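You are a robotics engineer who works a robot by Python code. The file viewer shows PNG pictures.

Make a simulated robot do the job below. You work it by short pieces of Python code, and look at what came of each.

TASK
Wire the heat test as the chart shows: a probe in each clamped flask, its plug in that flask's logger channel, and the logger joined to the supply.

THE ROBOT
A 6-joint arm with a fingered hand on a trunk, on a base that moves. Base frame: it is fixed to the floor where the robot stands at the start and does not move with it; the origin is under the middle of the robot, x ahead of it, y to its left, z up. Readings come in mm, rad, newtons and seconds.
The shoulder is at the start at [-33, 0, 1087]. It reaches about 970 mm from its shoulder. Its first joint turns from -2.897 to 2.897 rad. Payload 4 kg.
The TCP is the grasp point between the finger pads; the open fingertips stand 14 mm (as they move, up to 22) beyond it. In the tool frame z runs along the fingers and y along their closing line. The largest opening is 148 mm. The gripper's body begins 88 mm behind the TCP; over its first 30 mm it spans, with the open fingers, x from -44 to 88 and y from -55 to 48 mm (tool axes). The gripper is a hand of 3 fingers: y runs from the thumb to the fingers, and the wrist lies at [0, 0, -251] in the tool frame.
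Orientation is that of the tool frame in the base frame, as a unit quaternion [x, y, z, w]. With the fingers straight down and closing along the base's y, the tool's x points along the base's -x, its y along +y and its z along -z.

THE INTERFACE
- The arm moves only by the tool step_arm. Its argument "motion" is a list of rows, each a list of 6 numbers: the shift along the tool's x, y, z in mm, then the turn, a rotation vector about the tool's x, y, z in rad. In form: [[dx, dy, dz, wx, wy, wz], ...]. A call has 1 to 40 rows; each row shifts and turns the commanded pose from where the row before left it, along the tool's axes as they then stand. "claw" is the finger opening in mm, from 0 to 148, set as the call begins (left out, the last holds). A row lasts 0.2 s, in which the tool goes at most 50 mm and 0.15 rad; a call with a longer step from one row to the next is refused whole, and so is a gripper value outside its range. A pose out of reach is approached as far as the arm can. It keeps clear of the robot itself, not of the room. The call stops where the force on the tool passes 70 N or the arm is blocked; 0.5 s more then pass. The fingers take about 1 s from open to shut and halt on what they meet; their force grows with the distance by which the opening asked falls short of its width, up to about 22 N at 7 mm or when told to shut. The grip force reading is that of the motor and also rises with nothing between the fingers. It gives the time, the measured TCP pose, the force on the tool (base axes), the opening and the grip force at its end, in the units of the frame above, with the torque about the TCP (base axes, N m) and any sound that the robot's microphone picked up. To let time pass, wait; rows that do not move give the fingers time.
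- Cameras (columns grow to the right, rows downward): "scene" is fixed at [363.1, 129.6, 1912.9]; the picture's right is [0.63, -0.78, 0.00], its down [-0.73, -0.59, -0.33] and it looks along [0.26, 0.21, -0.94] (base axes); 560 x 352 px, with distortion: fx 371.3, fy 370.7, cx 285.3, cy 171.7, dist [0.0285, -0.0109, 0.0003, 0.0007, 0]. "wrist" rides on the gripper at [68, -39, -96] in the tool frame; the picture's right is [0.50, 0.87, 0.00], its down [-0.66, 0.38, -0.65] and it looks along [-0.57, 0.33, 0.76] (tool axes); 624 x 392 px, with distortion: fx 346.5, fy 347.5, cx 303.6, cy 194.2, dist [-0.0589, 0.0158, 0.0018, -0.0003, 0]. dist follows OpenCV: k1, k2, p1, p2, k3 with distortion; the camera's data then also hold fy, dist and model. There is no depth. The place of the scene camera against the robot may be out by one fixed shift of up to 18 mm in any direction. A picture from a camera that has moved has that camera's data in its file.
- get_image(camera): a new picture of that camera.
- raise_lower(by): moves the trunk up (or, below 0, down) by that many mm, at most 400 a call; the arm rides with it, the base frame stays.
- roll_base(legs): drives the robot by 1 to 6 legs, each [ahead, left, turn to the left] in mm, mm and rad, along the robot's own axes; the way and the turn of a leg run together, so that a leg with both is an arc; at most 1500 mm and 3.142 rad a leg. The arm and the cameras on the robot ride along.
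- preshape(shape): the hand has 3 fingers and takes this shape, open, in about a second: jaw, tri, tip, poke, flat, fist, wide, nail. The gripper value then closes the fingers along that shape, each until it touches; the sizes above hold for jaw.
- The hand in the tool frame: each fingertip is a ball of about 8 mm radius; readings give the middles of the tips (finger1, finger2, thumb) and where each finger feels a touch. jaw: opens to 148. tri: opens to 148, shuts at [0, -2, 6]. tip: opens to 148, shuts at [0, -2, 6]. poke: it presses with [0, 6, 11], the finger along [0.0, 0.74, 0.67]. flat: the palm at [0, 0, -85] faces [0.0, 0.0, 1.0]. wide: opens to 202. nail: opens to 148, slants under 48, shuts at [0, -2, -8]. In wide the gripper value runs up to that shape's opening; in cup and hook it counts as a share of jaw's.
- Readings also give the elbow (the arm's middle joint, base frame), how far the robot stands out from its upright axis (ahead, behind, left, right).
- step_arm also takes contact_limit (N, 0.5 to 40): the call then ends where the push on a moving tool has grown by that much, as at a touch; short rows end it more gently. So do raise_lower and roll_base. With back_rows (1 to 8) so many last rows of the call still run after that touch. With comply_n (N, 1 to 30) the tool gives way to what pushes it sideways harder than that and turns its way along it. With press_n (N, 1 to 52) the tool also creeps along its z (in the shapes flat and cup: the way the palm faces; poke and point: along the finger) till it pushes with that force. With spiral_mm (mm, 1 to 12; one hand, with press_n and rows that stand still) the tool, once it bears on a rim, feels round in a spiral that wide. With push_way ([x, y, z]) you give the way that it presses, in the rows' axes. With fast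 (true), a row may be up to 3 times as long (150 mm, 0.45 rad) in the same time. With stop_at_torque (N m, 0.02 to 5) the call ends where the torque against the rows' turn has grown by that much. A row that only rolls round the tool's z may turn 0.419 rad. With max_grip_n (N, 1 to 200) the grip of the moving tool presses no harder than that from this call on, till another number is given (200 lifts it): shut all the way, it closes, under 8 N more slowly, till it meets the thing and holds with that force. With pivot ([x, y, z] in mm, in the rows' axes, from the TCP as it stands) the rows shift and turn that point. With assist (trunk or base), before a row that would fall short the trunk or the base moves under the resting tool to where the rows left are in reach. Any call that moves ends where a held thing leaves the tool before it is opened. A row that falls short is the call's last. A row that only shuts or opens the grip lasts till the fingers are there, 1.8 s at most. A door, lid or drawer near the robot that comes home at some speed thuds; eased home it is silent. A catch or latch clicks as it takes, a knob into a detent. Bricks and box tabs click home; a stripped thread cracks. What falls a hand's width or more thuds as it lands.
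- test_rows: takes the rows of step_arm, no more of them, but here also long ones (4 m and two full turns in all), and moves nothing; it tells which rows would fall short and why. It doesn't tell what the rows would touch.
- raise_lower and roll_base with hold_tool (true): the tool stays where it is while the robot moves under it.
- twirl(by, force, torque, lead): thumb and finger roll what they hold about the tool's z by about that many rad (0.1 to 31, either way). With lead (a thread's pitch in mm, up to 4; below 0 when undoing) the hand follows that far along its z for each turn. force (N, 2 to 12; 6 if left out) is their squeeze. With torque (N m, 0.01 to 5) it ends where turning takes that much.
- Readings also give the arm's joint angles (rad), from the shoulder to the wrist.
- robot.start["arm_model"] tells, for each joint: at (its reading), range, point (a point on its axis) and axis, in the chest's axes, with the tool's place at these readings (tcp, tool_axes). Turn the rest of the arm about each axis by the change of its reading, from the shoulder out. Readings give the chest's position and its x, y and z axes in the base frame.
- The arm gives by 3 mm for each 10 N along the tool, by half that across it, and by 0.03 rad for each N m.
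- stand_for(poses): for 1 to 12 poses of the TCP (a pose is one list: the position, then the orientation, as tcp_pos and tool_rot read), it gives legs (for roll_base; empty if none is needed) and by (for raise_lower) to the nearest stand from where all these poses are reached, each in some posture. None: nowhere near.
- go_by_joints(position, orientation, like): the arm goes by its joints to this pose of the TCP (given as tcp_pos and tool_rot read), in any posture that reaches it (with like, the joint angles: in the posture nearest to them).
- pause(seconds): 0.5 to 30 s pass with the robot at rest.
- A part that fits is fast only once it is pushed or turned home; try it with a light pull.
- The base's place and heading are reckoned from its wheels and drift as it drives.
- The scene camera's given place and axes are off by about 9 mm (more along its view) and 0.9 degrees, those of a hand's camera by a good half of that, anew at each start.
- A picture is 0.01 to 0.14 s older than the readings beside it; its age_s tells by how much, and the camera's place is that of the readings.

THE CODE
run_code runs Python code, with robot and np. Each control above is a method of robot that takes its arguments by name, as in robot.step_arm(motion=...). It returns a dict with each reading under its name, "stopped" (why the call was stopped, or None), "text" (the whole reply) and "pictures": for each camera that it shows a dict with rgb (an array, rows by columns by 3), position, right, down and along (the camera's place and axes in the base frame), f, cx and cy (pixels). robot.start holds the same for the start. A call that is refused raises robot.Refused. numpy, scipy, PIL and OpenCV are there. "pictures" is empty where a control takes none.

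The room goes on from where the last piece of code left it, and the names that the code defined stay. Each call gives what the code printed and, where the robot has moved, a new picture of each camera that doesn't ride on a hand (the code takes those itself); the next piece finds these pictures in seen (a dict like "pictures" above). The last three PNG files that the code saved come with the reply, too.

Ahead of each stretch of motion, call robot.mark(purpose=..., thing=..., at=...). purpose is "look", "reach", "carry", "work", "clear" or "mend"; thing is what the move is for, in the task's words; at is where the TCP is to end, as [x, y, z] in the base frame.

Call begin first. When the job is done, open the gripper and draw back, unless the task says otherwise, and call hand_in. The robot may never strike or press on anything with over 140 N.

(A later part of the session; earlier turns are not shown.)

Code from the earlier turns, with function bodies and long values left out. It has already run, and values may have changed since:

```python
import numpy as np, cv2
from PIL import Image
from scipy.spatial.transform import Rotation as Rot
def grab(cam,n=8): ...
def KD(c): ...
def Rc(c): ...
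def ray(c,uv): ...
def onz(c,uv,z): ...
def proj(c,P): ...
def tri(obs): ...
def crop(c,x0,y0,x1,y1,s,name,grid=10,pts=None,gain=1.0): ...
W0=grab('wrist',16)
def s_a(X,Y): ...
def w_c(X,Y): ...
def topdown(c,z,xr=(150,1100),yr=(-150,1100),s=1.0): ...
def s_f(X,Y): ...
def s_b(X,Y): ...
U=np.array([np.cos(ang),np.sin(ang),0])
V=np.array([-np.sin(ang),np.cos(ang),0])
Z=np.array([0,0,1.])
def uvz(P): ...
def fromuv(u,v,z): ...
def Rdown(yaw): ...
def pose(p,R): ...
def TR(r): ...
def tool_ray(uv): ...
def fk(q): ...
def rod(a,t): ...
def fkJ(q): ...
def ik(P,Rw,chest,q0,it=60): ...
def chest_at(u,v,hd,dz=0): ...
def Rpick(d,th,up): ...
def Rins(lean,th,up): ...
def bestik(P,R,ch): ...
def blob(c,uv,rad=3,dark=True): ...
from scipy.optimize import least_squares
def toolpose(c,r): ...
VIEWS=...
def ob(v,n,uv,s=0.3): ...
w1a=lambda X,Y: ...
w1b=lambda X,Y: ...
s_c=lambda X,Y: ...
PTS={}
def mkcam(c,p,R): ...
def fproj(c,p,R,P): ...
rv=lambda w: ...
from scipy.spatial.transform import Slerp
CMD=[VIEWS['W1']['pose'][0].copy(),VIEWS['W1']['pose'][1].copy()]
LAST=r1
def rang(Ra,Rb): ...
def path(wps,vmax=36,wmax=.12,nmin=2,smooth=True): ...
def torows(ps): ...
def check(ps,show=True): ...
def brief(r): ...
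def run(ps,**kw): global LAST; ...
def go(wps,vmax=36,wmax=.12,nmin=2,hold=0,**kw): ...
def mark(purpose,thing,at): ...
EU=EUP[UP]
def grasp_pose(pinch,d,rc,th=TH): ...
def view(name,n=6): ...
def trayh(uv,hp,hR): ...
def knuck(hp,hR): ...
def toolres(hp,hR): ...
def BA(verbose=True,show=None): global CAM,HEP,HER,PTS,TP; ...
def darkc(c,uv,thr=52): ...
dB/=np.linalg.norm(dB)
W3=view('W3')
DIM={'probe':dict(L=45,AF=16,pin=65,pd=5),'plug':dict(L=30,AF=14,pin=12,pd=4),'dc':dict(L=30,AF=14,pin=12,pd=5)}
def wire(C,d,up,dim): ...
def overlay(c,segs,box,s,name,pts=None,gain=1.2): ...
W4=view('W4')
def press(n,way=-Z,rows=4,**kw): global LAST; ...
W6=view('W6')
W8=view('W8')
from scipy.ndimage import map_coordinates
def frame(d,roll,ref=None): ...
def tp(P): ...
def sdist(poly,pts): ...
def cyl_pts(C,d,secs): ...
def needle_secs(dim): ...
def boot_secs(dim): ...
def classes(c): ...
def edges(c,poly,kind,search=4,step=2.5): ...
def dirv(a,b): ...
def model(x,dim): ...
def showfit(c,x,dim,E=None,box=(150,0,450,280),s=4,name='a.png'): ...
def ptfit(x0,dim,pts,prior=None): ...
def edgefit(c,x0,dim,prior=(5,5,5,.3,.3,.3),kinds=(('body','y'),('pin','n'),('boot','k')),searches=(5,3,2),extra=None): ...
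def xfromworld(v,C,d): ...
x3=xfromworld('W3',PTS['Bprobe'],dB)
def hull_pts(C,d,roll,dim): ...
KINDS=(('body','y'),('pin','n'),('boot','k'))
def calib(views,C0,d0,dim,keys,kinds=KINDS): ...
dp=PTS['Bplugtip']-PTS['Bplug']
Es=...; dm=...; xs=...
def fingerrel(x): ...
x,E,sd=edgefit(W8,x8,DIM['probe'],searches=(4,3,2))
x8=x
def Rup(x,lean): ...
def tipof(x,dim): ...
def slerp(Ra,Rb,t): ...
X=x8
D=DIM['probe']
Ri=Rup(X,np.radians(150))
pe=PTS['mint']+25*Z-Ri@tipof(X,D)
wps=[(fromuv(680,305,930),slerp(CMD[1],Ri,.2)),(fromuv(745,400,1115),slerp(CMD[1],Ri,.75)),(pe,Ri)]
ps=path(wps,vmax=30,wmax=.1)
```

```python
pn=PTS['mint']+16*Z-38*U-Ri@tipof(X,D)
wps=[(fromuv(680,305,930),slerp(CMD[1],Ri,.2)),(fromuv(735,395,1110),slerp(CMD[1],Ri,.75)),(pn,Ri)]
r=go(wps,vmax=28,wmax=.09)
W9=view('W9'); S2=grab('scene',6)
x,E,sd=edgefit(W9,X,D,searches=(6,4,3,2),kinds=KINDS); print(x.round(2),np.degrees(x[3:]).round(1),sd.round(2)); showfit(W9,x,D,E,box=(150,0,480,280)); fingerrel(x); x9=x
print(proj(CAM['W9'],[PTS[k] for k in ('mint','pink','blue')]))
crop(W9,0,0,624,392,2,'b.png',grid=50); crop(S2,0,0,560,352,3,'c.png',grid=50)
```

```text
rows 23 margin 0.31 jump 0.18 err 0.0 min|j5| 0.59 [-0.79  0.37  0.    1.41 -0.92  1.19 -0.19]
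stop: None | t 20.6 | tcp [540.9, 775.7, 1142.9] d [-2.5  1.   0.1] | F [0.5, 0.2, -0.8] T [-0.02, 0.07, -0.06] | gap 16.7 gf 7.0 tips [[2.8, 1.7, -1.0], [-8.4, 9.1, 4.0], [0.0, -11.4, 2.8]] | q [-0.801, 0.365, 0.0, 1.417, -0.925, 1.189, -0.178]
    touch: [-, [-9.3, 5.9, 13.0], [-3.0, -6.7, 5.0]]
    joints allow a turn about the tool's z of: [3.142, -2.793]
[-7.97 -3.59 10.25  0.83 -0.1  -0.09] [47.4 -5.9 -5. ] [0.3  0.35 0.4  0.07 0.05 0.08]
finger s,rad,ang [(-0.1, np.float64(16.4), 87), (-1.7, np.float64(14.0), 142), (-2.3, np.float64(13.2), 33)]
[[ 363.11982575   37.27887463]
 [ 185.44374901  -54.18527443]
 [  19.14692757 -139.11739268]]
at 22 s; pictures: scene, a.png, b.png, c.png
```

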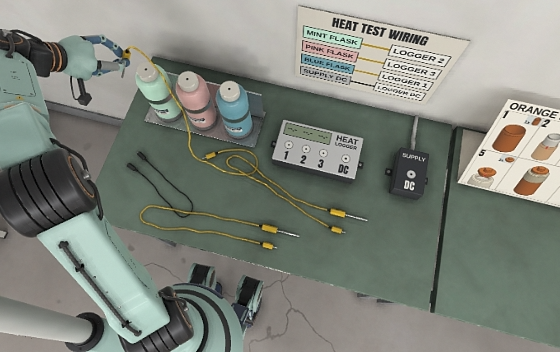

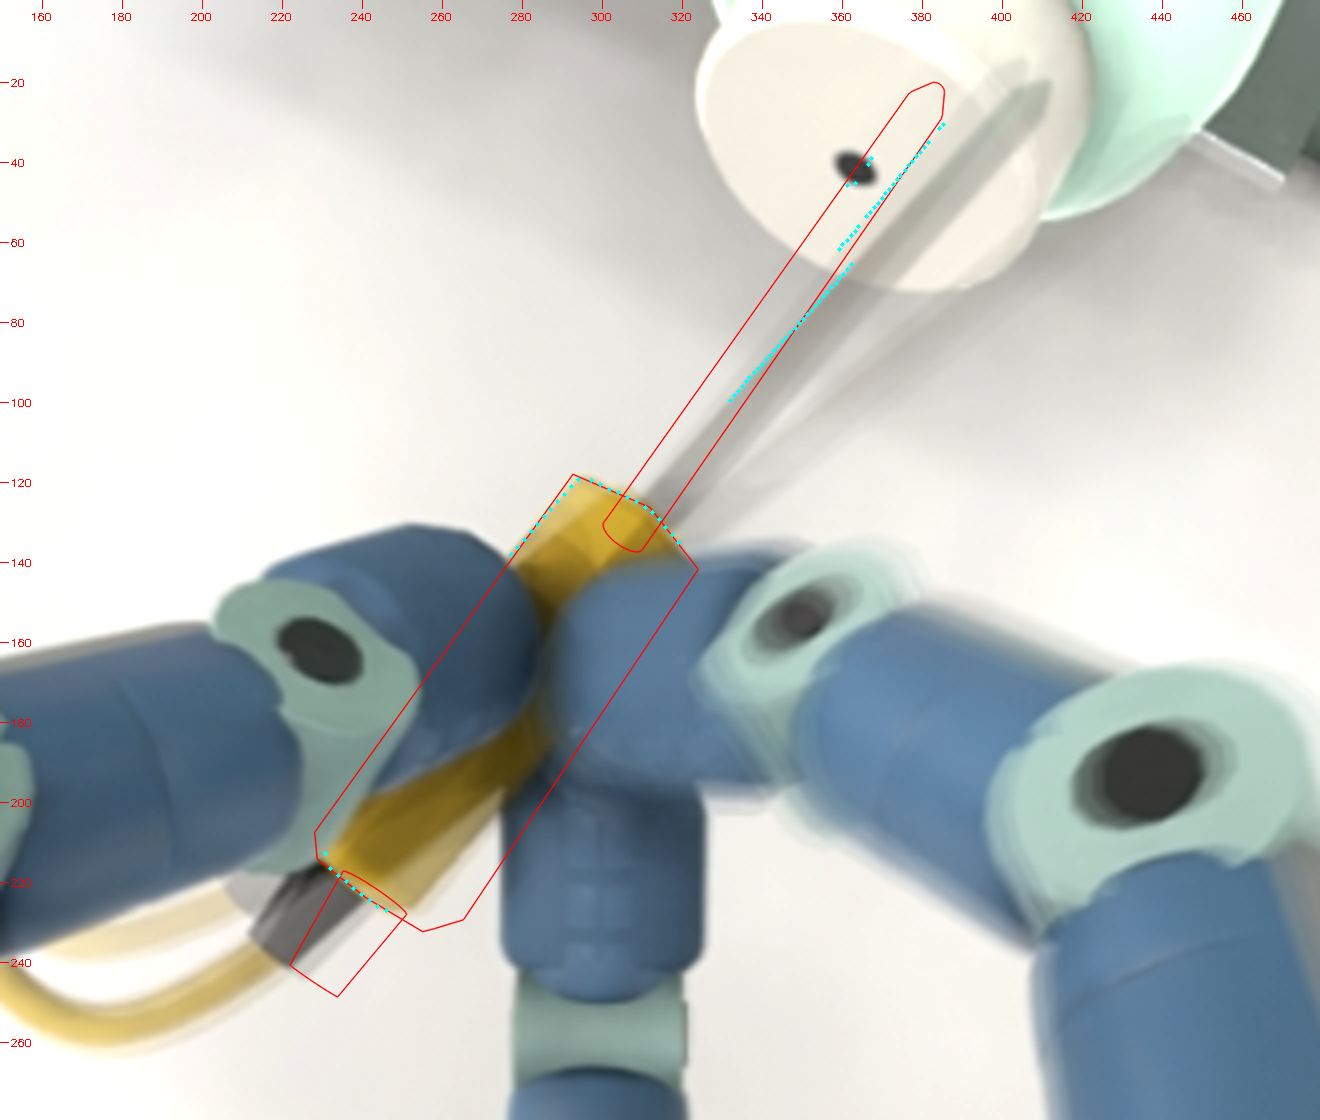

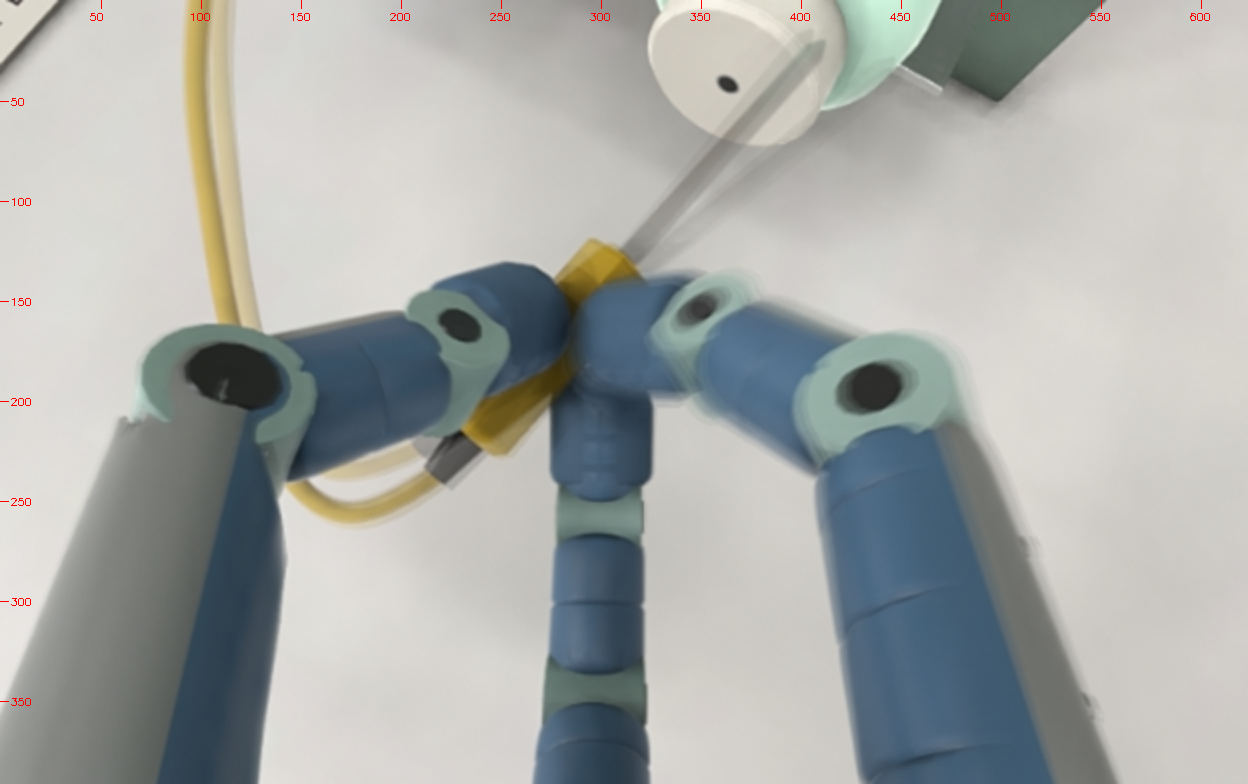

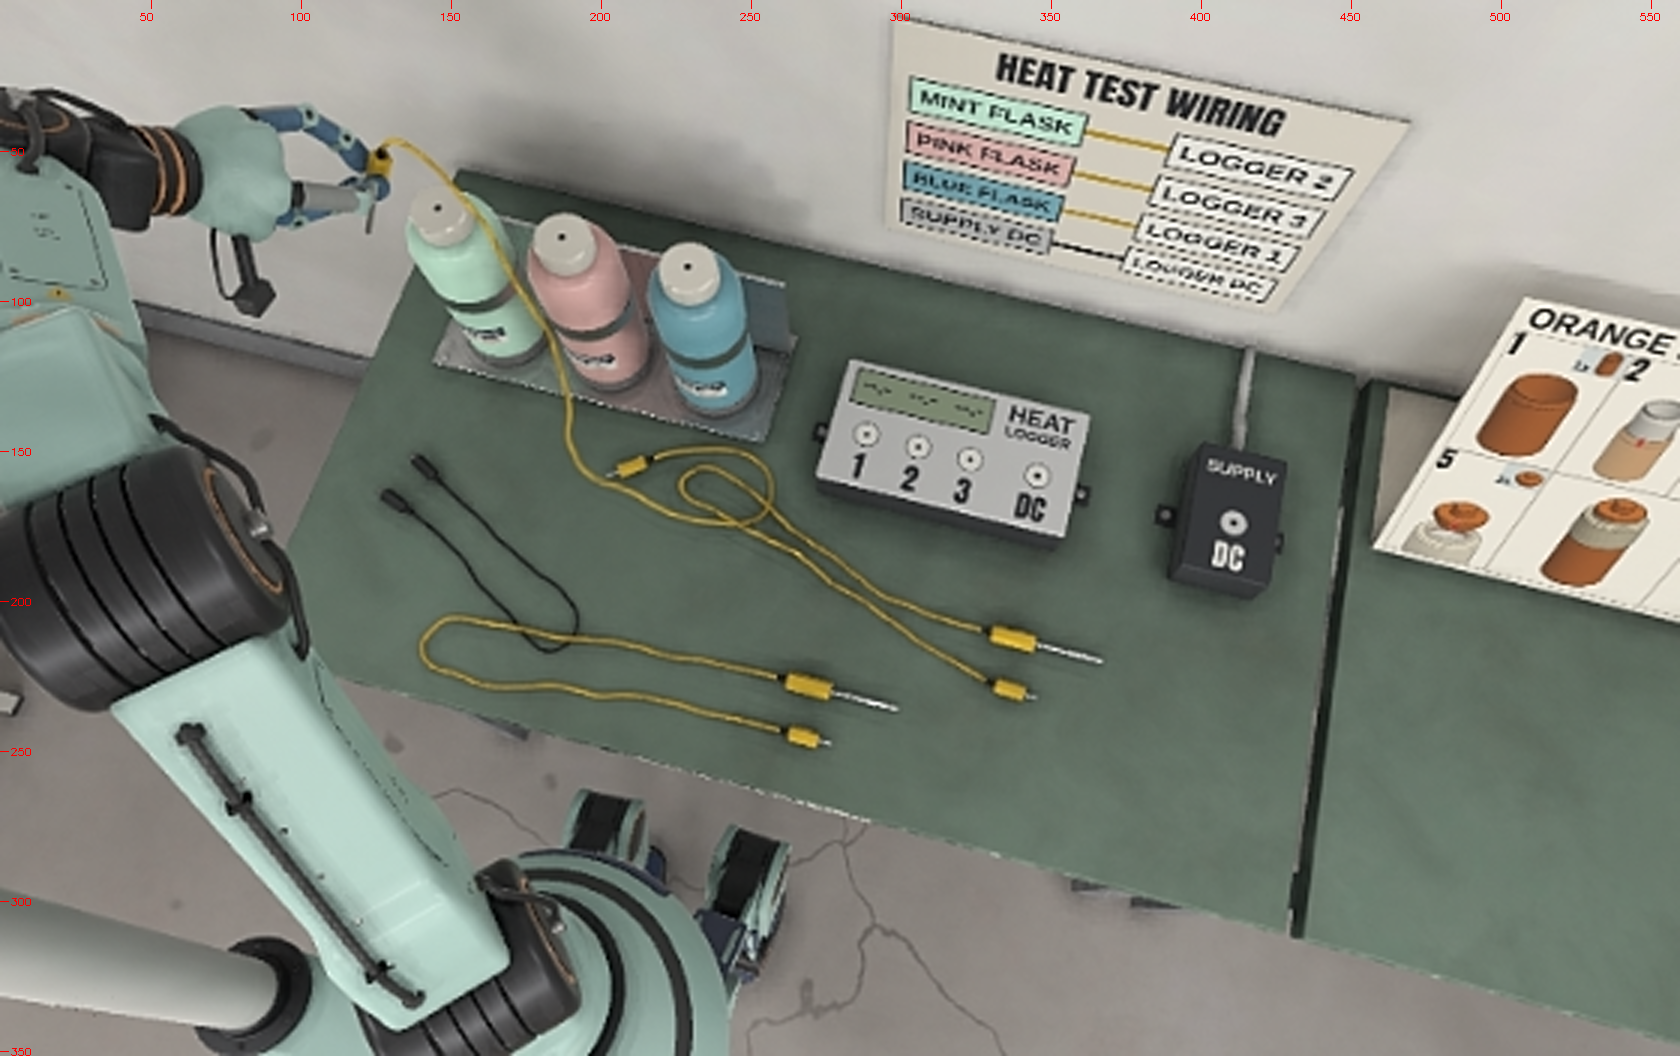

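```python
import time
fr=[]
for i in range(4):
    q=robot.get_image(camera='wrist'); fr.append(q['pictures']['wrist']['rgb']); print(q['text'][:200].replace('\n',' | '),q['taken'])
Image.fromarray(np.vstack([np.hstack([cv2.resize(f[0:280,170:500],None,fx=2,fy=2) for f in fr[:2]]),np.hstack([cv2.resize(f[0:280,170:500],None,fx=2,fy=2) for f in fr[2:]])])).save('a.png')
```

```text
taken 
taken 
taken 
taken
at 22 s; pictures: a.png
```

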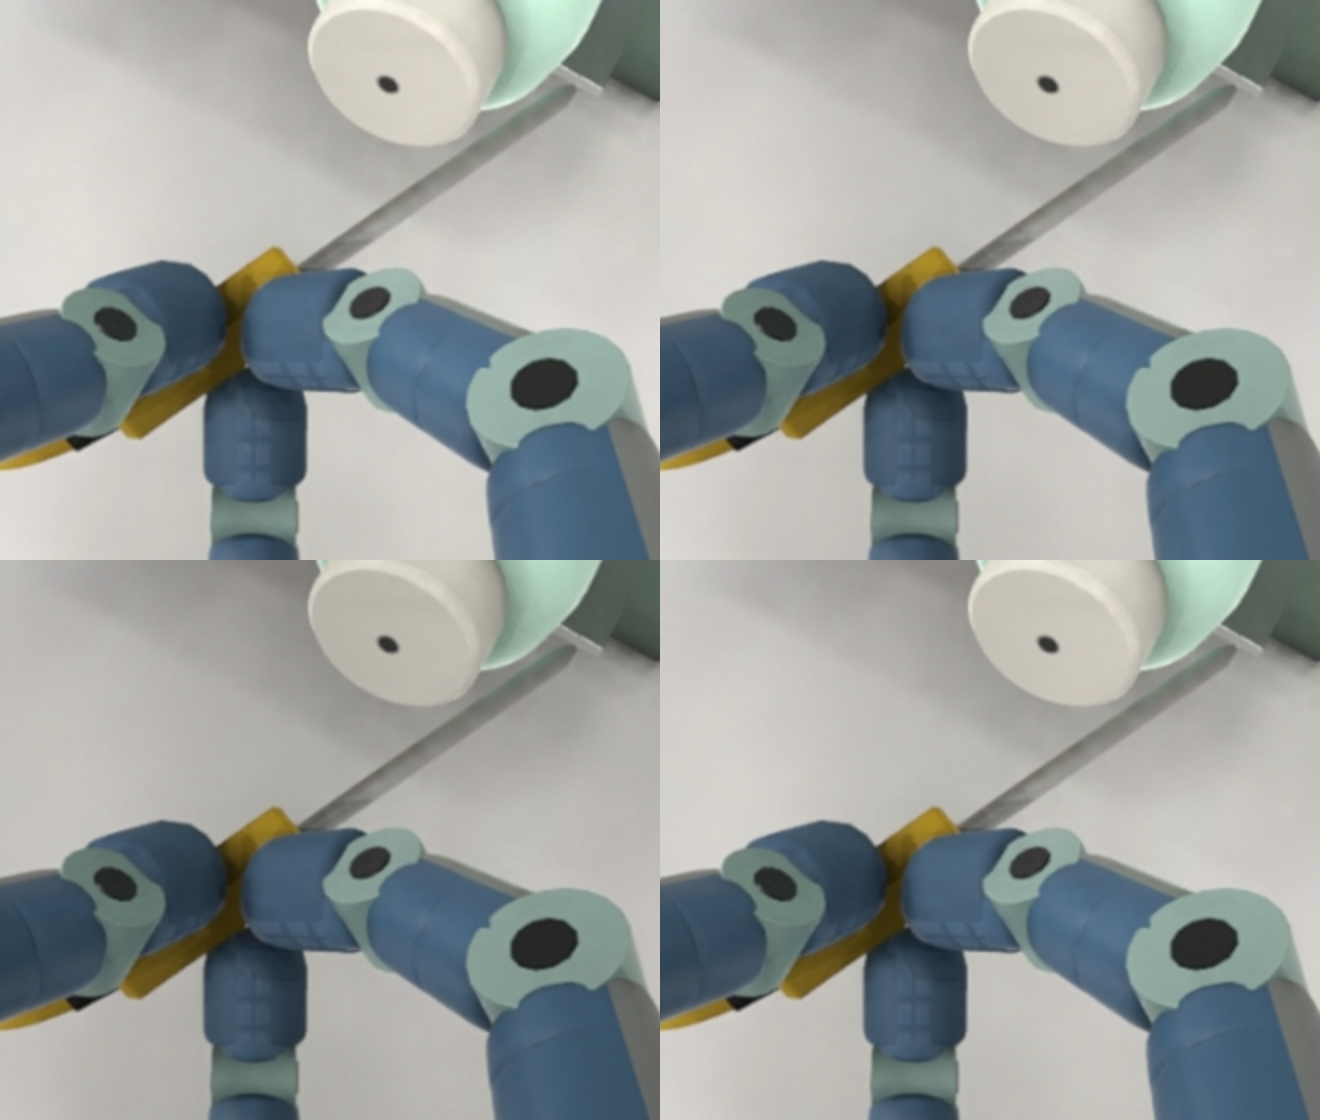

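```python
r=robot.pause(seconds=0.5); LAST=r; brief(r)
W9=view('W9'); S2=grab('scene',6)
def edges(c,poly,kind,search=4,step=2.5):
    f=c['f64']; h=cv2.convexHull(poly.astype(np.float32))[:,0].astype(float); cen=h.mean(0); out=[]
    hh=np.vstack([h,h[:1]]); seg=np.linalg.norm(np.diff(hh,axis=0),axis=1); cs=np.r_[0,np.cumsum(seg)]
    for s in np.arange(0,cs[-1],step):
        i=min(np.searchsorted(cs,s,side='right')-1,len(seg)-1)
        if seg[i]<1e-6: continue
        e=(hh[i+1]-hh[i])/seg[i]; p=hh[i]+e*(s-cs[i]); n=np.array([e[1],-e[0]]); n=n if n@(p-cen)>0 else -n
        t=np.arange(-search-2.5,search+2.6,.25); xy=p+t[:,None]*n
        if xy.min()<1 or xy[:,0].max()>622 or xy[:,1].max()>390: continue
        col=np.stack([map_coordinates(f[...,k],[xy[:,1],xy[:,0]],order=1) for k in range(3)],1)
        tt=t[2:-2]; ok=np.abs(tt)<=search
        if kind=='n': g=np.linalg.norm(col[4:]-col[:-4],axis=1)*np.exp(-(tt/(2.*search))**2)
        else:
            sig={'y':col[:,0]-col[:,2],'k':-col.sum(1)/3}[kind]; g=-(sig[4:]-sig[:-4])
        j=np.argmax(np.where(ok,g,-1e9))
        if g[j]<(12 if kind=='y' else 6) or g[j]<g[j-1] or g[j]<g[min(j+1,len(g)-1)]: continue
        w=np.clip(g-0.5*g[j],0,None)*(np.abs(tt-tt[j])<1.6); te=(w*tt).sum()/w.sum()
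        ci=col[np.argmin(np.abs(t-(te-2)))]; co=col[np.argmin(np.abs(t-(te+2.5)))]
        isy=lambda q:(q[0]-q[2])/(q.sum()+1)>.17; isf=lambda q:(q[2]-q[0])/(q.sum()+1)>.075
        if isf(co) or isf(ci) or isy(co): continue
        if kind=='y' and (not isy(ci) or co.sum()<110): continue
        if kind!='y' and isy(ci): continue
        if kind=='k' and ci.sum()>200: continue
        out.append(p+te*n)
    return np.array(out).reshape(-1,2)
x=ptfit(np.r_[x8[:3],.4,-.1,-.1],D,[(92,(457.5,44.5)),(-22,(224,210))]); print(x.round(2))
x,E,sd=edgefit(W9,x,D,searches=(5,4,3,2),kinds=KINDS[:2]); print(x.round(2),np.degrees(x[3:]).round(1),sd.round(2)); showfit(W9,x,D,E,box=(150,0,480,280)); fingerrel(x); x9=x
p,R=VIEWS['W9']['pose']; T=p+R@tipof(x,D); print('tip',uvz(T),'dir',uvz(R@dirv(x[3],x[4])))
crop(S2,90,20,180,110,11,'b.png',pts=proj(CAM['S'],[T,p+R@x[:3],p+R@(x[:3]-31*dirv(x[3],x[4]))]))
print(blob(W9,(364,42),9),proj(CAM['W9'],PTS['mint']))
```

```text
stop: None | t 22.2 | tcp [541.2, 775.6, 1142.5] d [-2.2  0.9 -0.3] | F [-0.1, 0.6, -0.1] T [0.03, -0.04, 0.01] | gap 15.3 gf 7.9 tips [[4.3, 1.4, 1.1], [-10.7, 9.3, 4.1], [0.4, -11.7, 3.5]] | q [-0.801, 0.365, 0.0, 1.419, -0.927, 1.187, -0.176]
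    mean force: [0.04, -0.01, 0.1]
    touch: [[0.3, 0.3, 7.1], [-11.4, 3.9, 13.1], [-4.6, -9.1, 8.0]]
[-8.25 -5.34  9.12  0.42  0.05 -0.1 ]
[-6.18 -5.37  8.82  0.4   0.05 -0.  ] [22.9  2.9 -0.2] [0.4  0.31 0.76 0.01 0.   0.03]
finger s,rad,ang [(8.5, np.float64(12.0), 98), (2.1, np.float64(15.9), 166), (-0.2, np.float64(10.6), 41)]
tip [ 806.20318499  514.02489837 1060.72709384] dir [-0.17204427  0.44366922 -0.87952168]
(363.55119892233085, 41.901324185174644) [363.47143882  37.30554435]
at 23 s; pictures: scene, a.png, b.png
```

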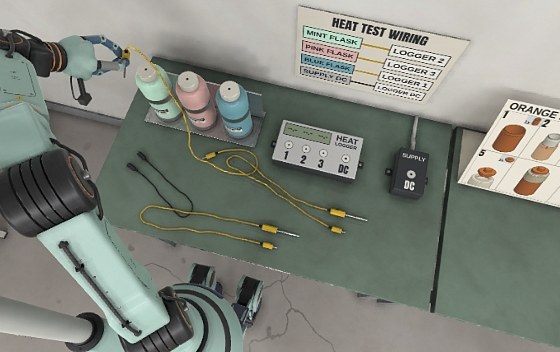

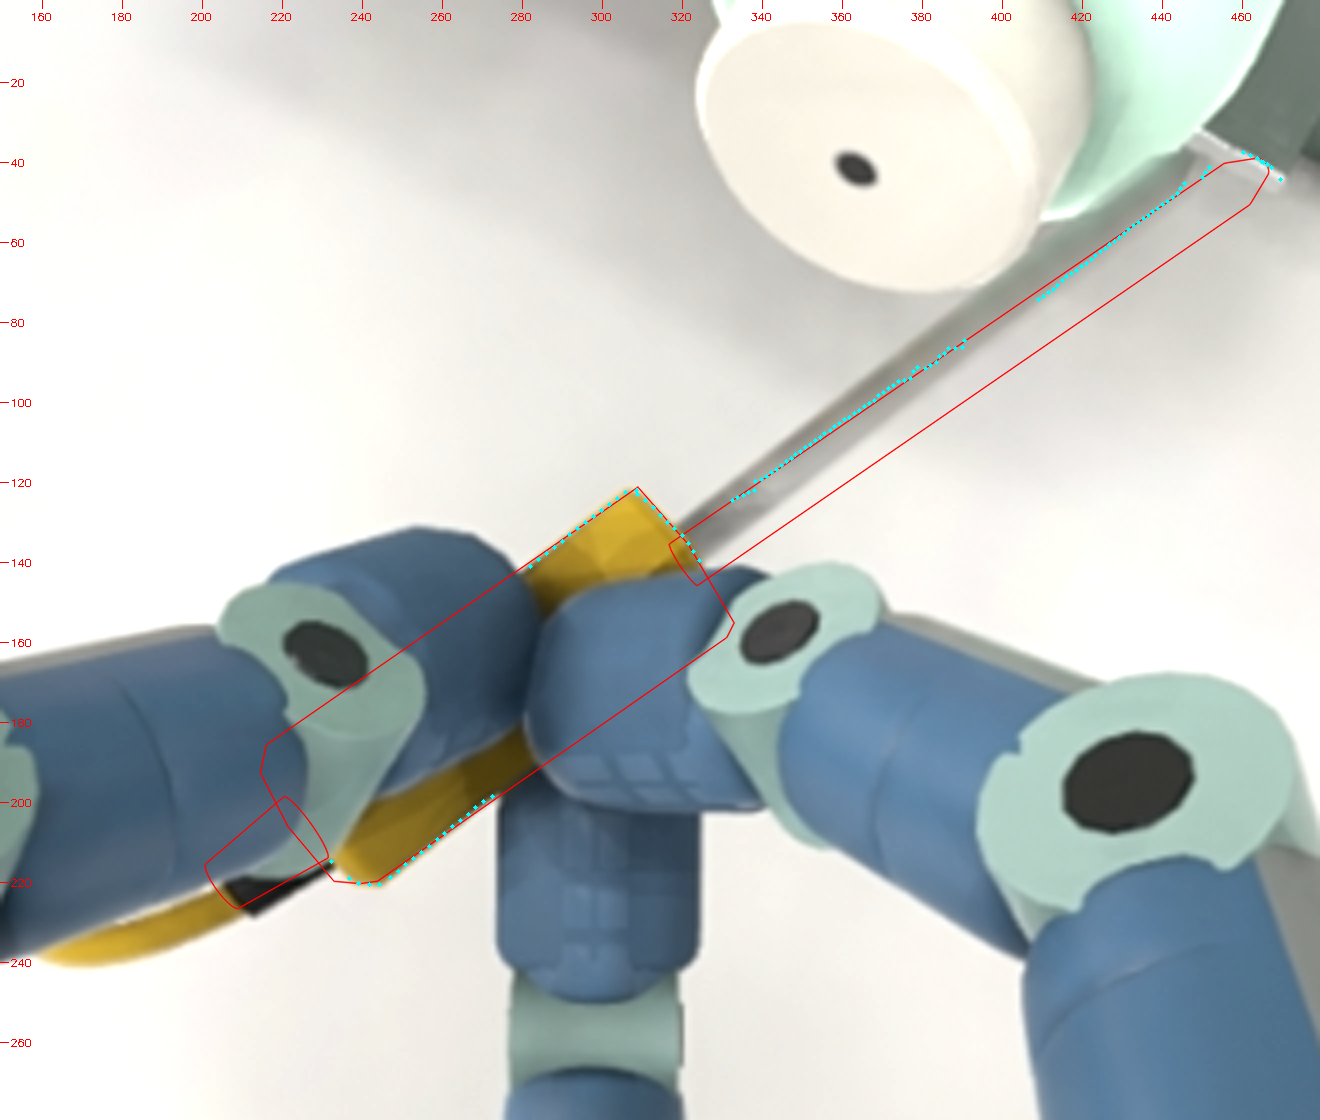

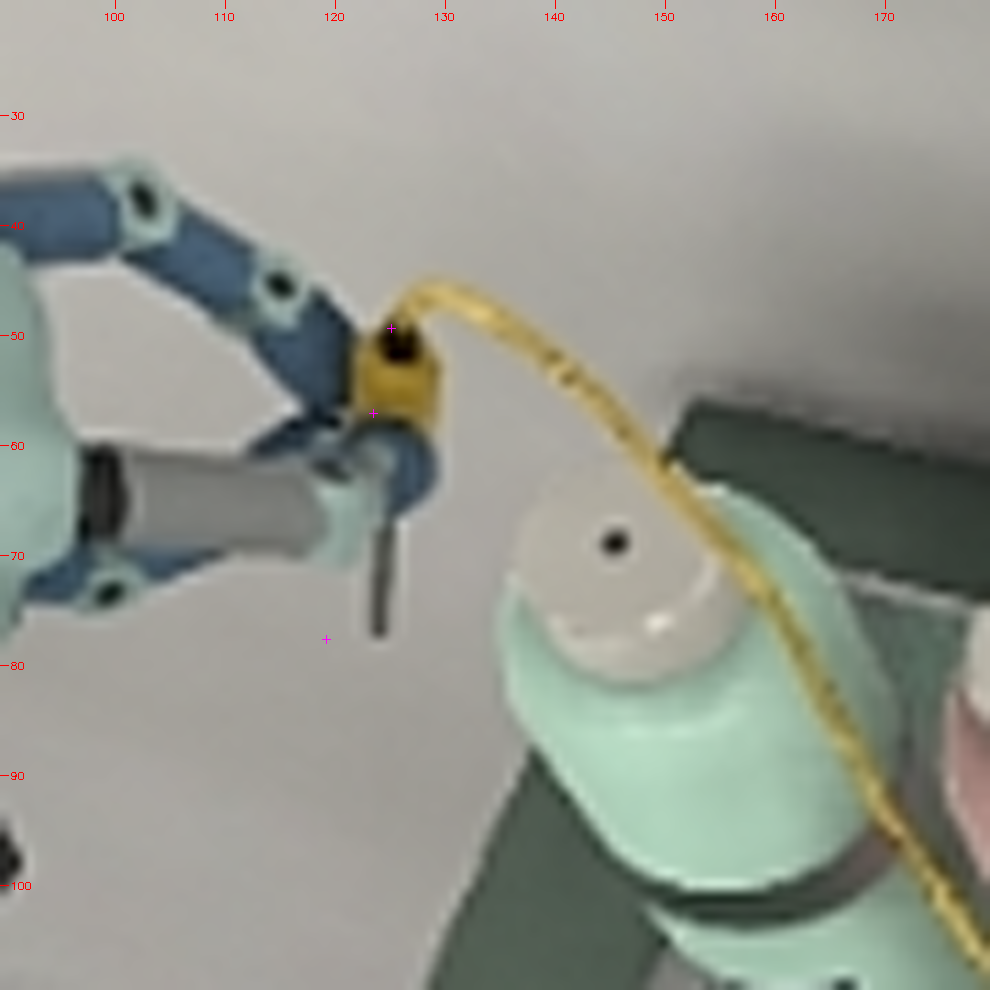

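```python
ob('W9','mint',blob(W9,(364,42),9),.25)
BA(show=('mint','pink','blue','L1'))
W10=view('W10',4); S3=grab('scene',4)
print(np.abs(W10['f64']/W10['f64'].mean()-W9['f64']/W9['f64'].mean()).max())
def scene_extra(v,pts,s=.4,shift=1.5):
    p,R=TP.get(v,VIEWS[v]['pose'])
    def f(x):
        d=dirv(x[3],x[4]); return np.concatenate([(proj(CAM['S'],p+R@(x[:3]+a*d))-np.array(uv))/s for a,uv in pts])
    return f
ex=scene_extra('W9',[(92,(124,77.2)),(-30,(125.8,50.7))],.6)
x=np.r_[x8[:3],.5,.1,-.1]
x=least_squares(lambda x_:np.r_[ex(x_),tp(tipof(x_,D))-[448.5,37],tp(x_[:3]-31.5*dirv(x_[3],x_[4]))-[208,222],(x_-x)/[3,3,3,1,1,.01]],x).x; print(x.round(2),ex(x).round(1))
x,E,sd=edgefit(W10,x,D,searches=(3,2,2),kinds=KINDS,extra=ex); print(x.round(2),np.degrees(x[3:]).round(1),sd.round(2),ex(x).round(1)); showfit(W10,x,D,E,box=(150,0,480,280)); fingerrel(x); x9=x
p,R=TP['W9']; T=p+R@tipof(x,D); print('tip',uvz(T),'dir',uvz(R@dirv(x[3],x[4])))
crop(S3,90,20,180,110,11,'b.png',pts=proj(CAM['S'],[T,p+R@x[:3],p+R@(x[:3]-31*dirv(x[3],x[4]))]))
```

```text
cost 15.7 HE [ 1.7  2.6 -0.9 -3.5  4.2  4.3] sd [1.1 0.8 1.6 2.6 2.7 2.6] tool [-0.1  0.5  0.9 -0.8 -0.6 -0.3  0.4]
S [ -4.6 -16.9   4.9  -7.6   3.7  -7.4]
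W0 [ 2.2 -0.3 -0.3  0.4  0.  -2. ]
W1 [ 0.1  0.1  0.3  0.1 -0.5 -0.3]
W2 [ 0.4 -0.1  0.1 -0.3 -0.   0.5]
W3 [-0.4  0.1 -0.1  0.1  0.1 -0.3]
W9 [-0.1 -0.1 -0.2 -0.1  0.1 -0. ]
L1 [722.6 387.4 854.4] [818.1  53.5 854.4] sd [1.9 1.2 1.8] err 0.1
blue [ 688.1  569.4 1036. ] [ 862.   233.6 1036. ] sd [1.7 1.5 1.3] err 0.0
mint [ 590.3  788.6 1036. ] [ 863.7  473.6 1036. ] sd [1.9 1.4 1.3] err 0.0
pink [ 639.3  679.2 1036. ] [ 863.   353.7 1036. ] sd [1.6 1.5 1.3] err 0.0
0.2904047923628774
[-6.14 -5.67 10.51  0.47  0.03 -0.1 ] [-1.4  1.2 -0.8 -0.4]
[-6.71 -5.01 10.62  0.48  0.03  0.03] [27.7  1.9  1.4] [0.18 0.12 0.32 0.   0.   0.06] [-0.9  0.6 -1.3 -0.9]
finger s,rad,ang [(6.8, np.float64(14.4), 91), (0.7, np.float64(16.2), 155), (-1.1, np.float64(12.0), 41)]
tip [ 812.29384603  508.0716112  1056.24016259] dir [-0.12134184  0.38355498 -0.91551173]
at 23 s; pictures: a.png, b.png
```

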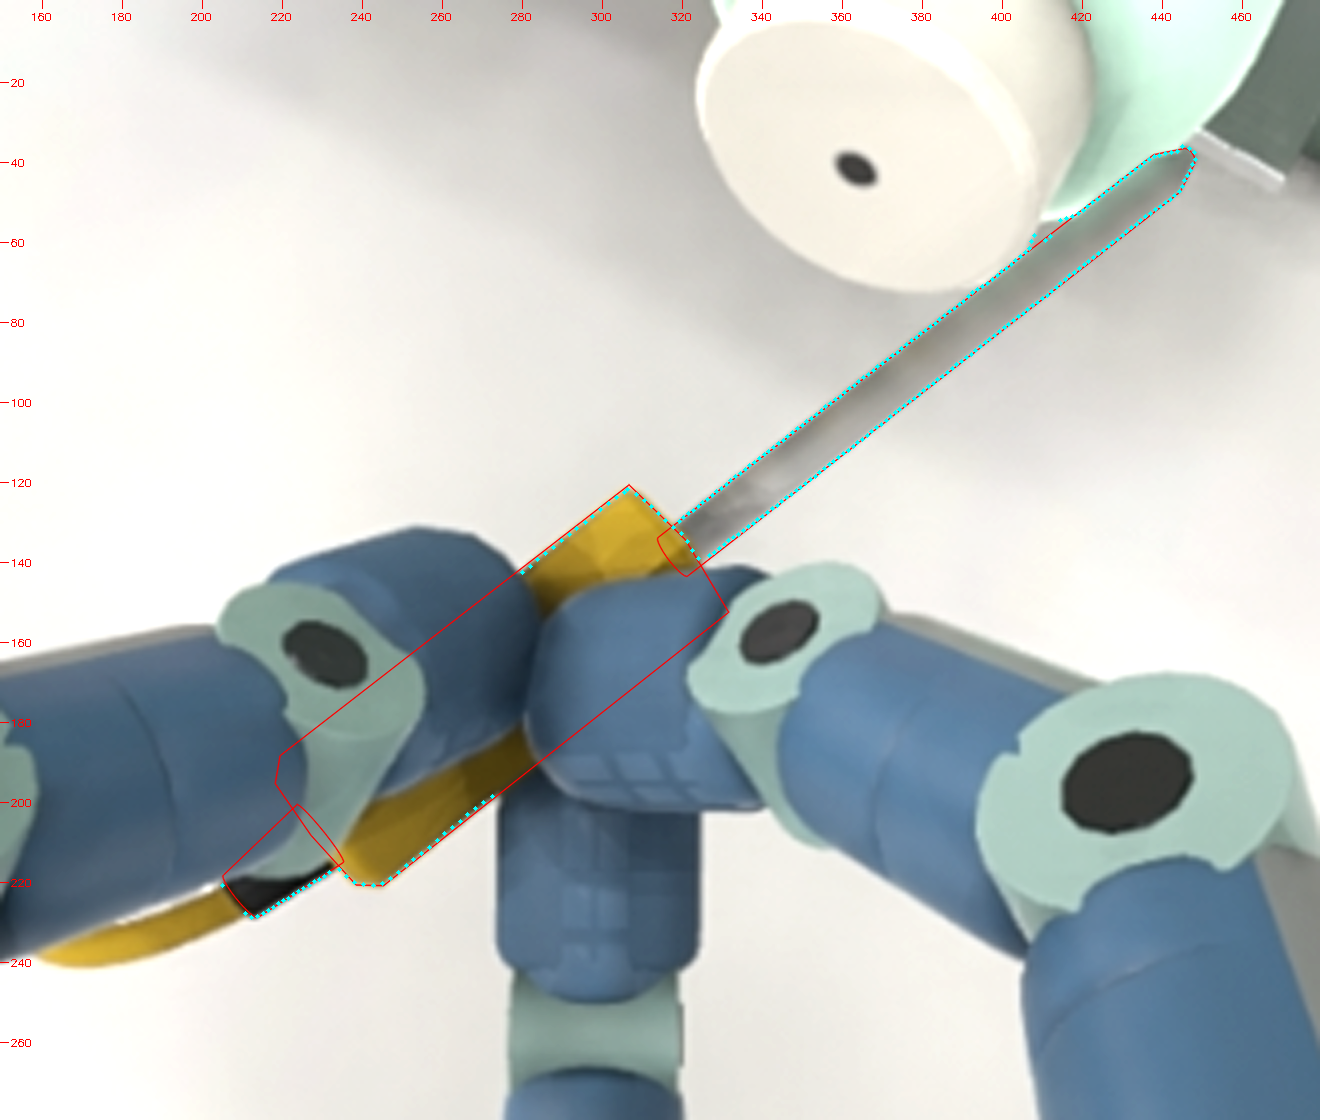

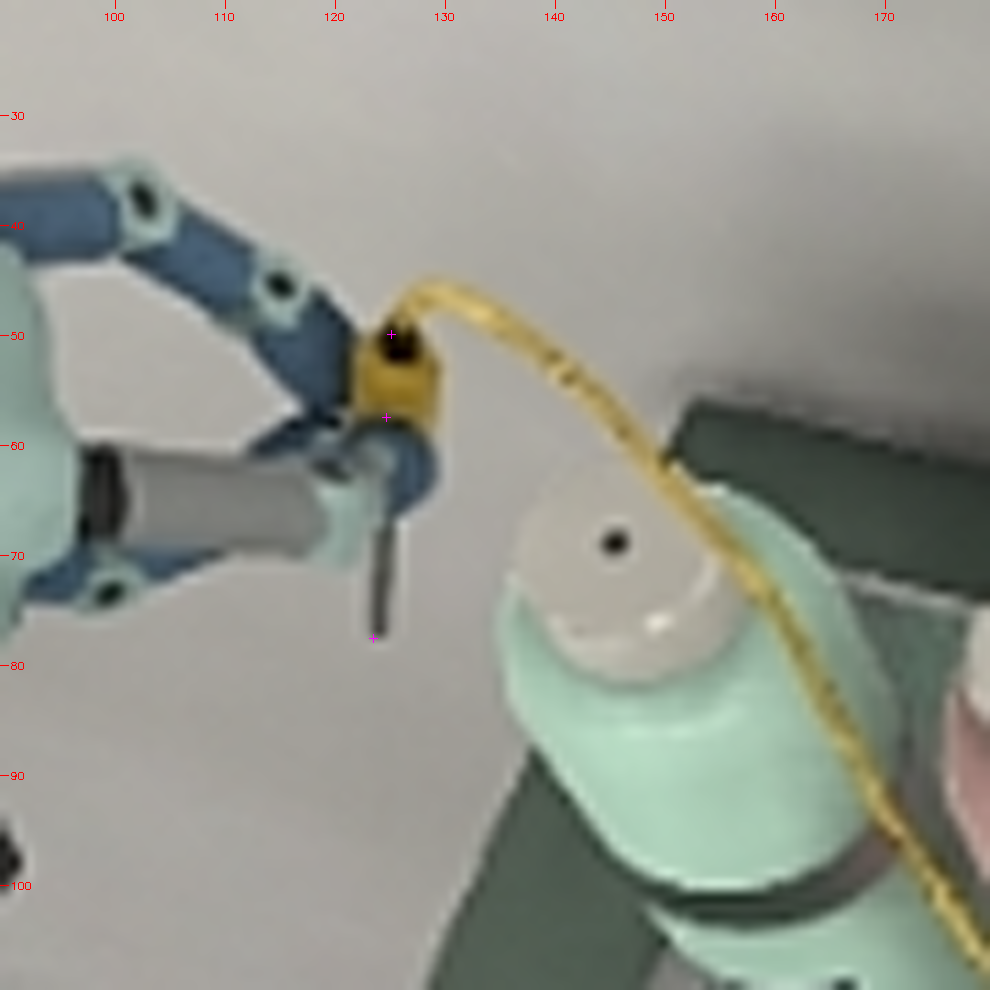

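```python
def minrot(a,b):
    a=a/np.linalg.norm(a);b=b/np.linalg.norm(b); c=np.cross(a,b); s=np.linalg.norm(c)
    return np.eye(3) if s<1e-9 else rod(c/s,np.arctan2(s,a@b))
X=x9; Ri=minrot(CMD[1]@dirv(X[3],X[4]),-Z)@CMD[1]
pe=PTS['mint']+14*Z-Ri@tipof(X,D)
r=go([(pe,Ri)],vmax=15,wmax=.06,hold=4,claw=0,max_grip_n=12)
def settle(nmax=12):
    prev=None
    for i in range(nmax):
        g=robot.get_image(camera='wrist')['pictures']['wrist']['rgb'].astype(float); g=cv2.GaussianBlur(g/g.mean(),(0,0),1.2)
        if prev is not None:
            dd=np.abs(g-prev).max()
            if dd<.12: return i
        prev=g; time.sleep(.25)
    return -1
print('settle',settle())
W11=view('W11',4); S4=grab('scene',4)
crop(W11,150,0,480,280,4,'a.png',grid=20,pts=np.vstack([tp(tipof(X,D)),proj(CAM['W11'],PTS['mint'])])); crop(S4,100,20,190,110,11,'b.png')
```

```text
rows 9 margin 0.59 jump 0.04 err 0.1 min|j5| 1.20 [-0.83  0.59  0.    1.25 -1.24  1.41 -0.22]
stop: None | t 25.3 | tcp [574.9, 793.5, 1140.1] d [-2.8  0.5  0.8] | F [0.0, 0.3, -0.6] T [0.0, -0.01, 0.0] | gap 15.3 gf 8.2 tips [[3.6, 3.1, -0.4], [-10.7, 9.3, 4.1], [0.4, -11.7, 3.5]] | q [-0.836, 0.586, 0.0, 1.257, -1.239, 1.414, -0.215]
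    mean force: [-0.01, -0.02, -0.35]
    touch: [[1.1, 1.4, 7.9], [-10.9, 4.9, 13.0], [-4.2, -8.6, 7.9]]
    joints allow a turn about the tool's z of: [3.142, -2.793]
settle 1
at 25 s; pictures: scene, a.png, b.png
```

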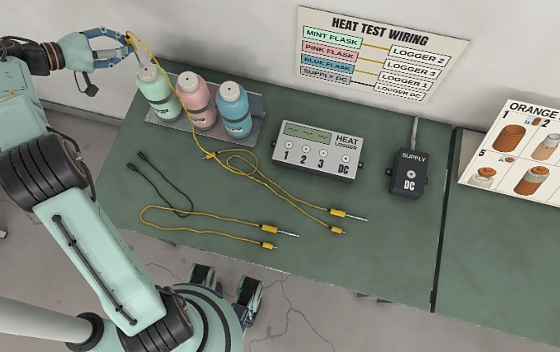

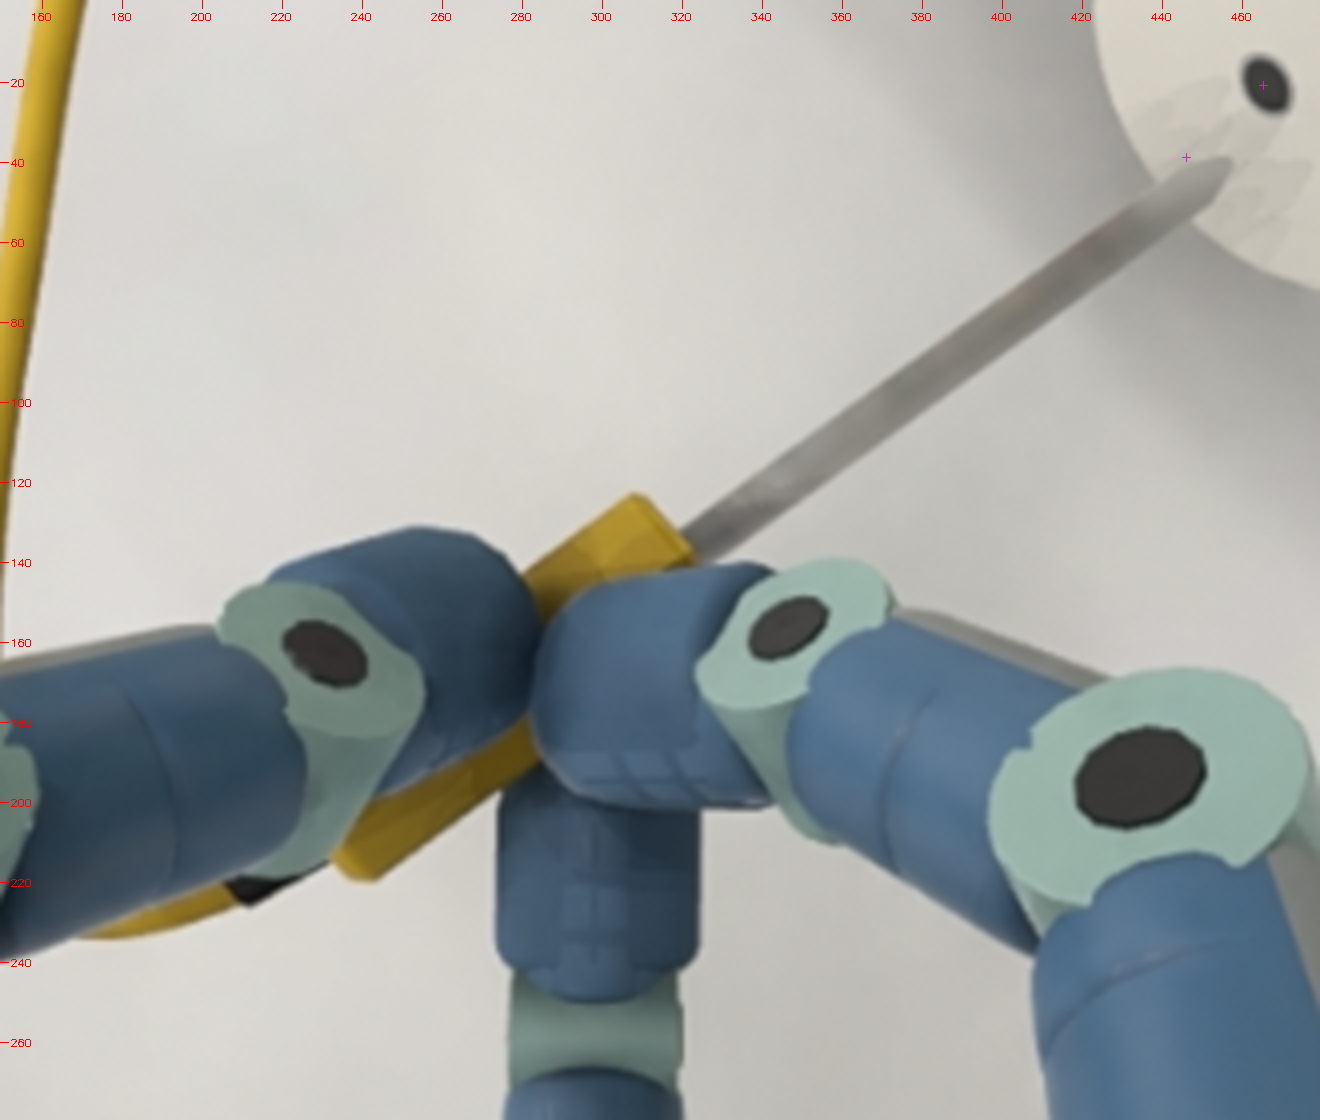

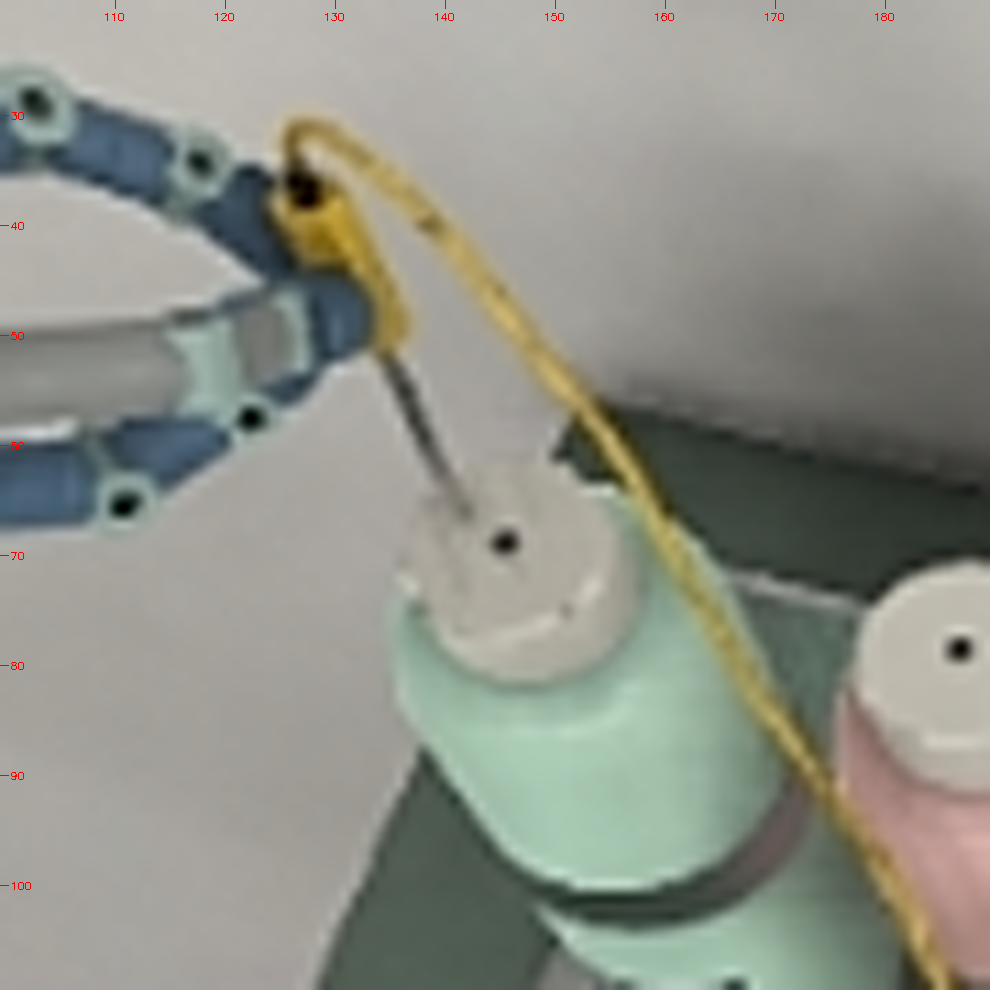

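```python
hb=blob(W11,(466,20.5),11); print(hb); ob('W11','mint',hb,.25); BA(show=('mint',))
x0=ptfit(X,D,[(92,(456.5,39.5)),(-31.5,(208,219))],prior=np.array([1,1,1,.2,.1,.01]))
x,E,sd=edgefit(W11,x0,D,searches=(3,2,2),prior=(1.5,1.5,1.5,.2,.1,.2)); print(x.round(2),np.degrees(x[3:]).round(1),sd.round(2)); showfit(W11,x,D,E,box=(150,0,480,280)); fingerrel(x); X=x
p,R=TP['W11']; T=p+R@tipof(x,D); print('tip-hole',uvz(T-PTS['mint']).round(1),'dir',uvz(R@dirv(x[3],x[4])).round(3))
crop(S4,100,20,190,110,11,'b.png',pts=proj(CAM['S'],[T,p+R@x[:3],p+R@(x[:3]-31*dirv(x[3],x[4]))]))
print('pose-CMD',(p-CMD[0]).round(1),Rot.from_matrix(R@CMD[1].T).as_rotvec().round(4))
```

```text
(466.25378995689, 20.977228635850853)
cost 15.7 HE [ 1.7  2.6 -0.7 -3.6  4.3  4.3] sd [1.  0.7 1.4 2.6 2.7 2.6] tool [-0.1  0.5  0.9 -0.8 -0.6 -0.3  0.4]
S [ -4.5 -16.8   4.7  -7.6   3.7  -7.5]
W0 [ 2.1 -0.3 -0.3  0.4  0.  -2. ]
W1 [ 0.1  0.2  0.3  0.2 -0.6 -0.3]
W2 [ 0.4 -0.1  0.1 -0.3 -0.   0.5]
W3 [-0.4  0.1 -0.1  0.1  0.1 -0.3]
W9 [-0.2 -0.1 -0.2 -0.1  0.2 -0. ]
W11 [ 0.1 -0.1  0.1 -0.1 -0.1 -0. ]
mint [ 590.4  788.7 1035.8] [ 863.9  473.6 1035.8] sd [1.9 1.2 1.1] err 0.0
[-6.68 -5.02 10.84  0.43  0.04  0.05] [24.6  2.3  2.9] [0.19 0.12 0.26 0.   0.   0.02]
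finger s,rad,ang [(7.2, np.float64(15.7), 98), (1.1, np.float64(16.3), 154), (-0.9, np.float64(12.2), 42)]
tip-hole [-5.2  4.9 14.2] dir [-0.038  0.042 -0.998]
pose-CMD [-2.1  0.4  0. ] [0.0002 0.0007 0.0008]
at 25 s; pictures: a.png, b.png
```

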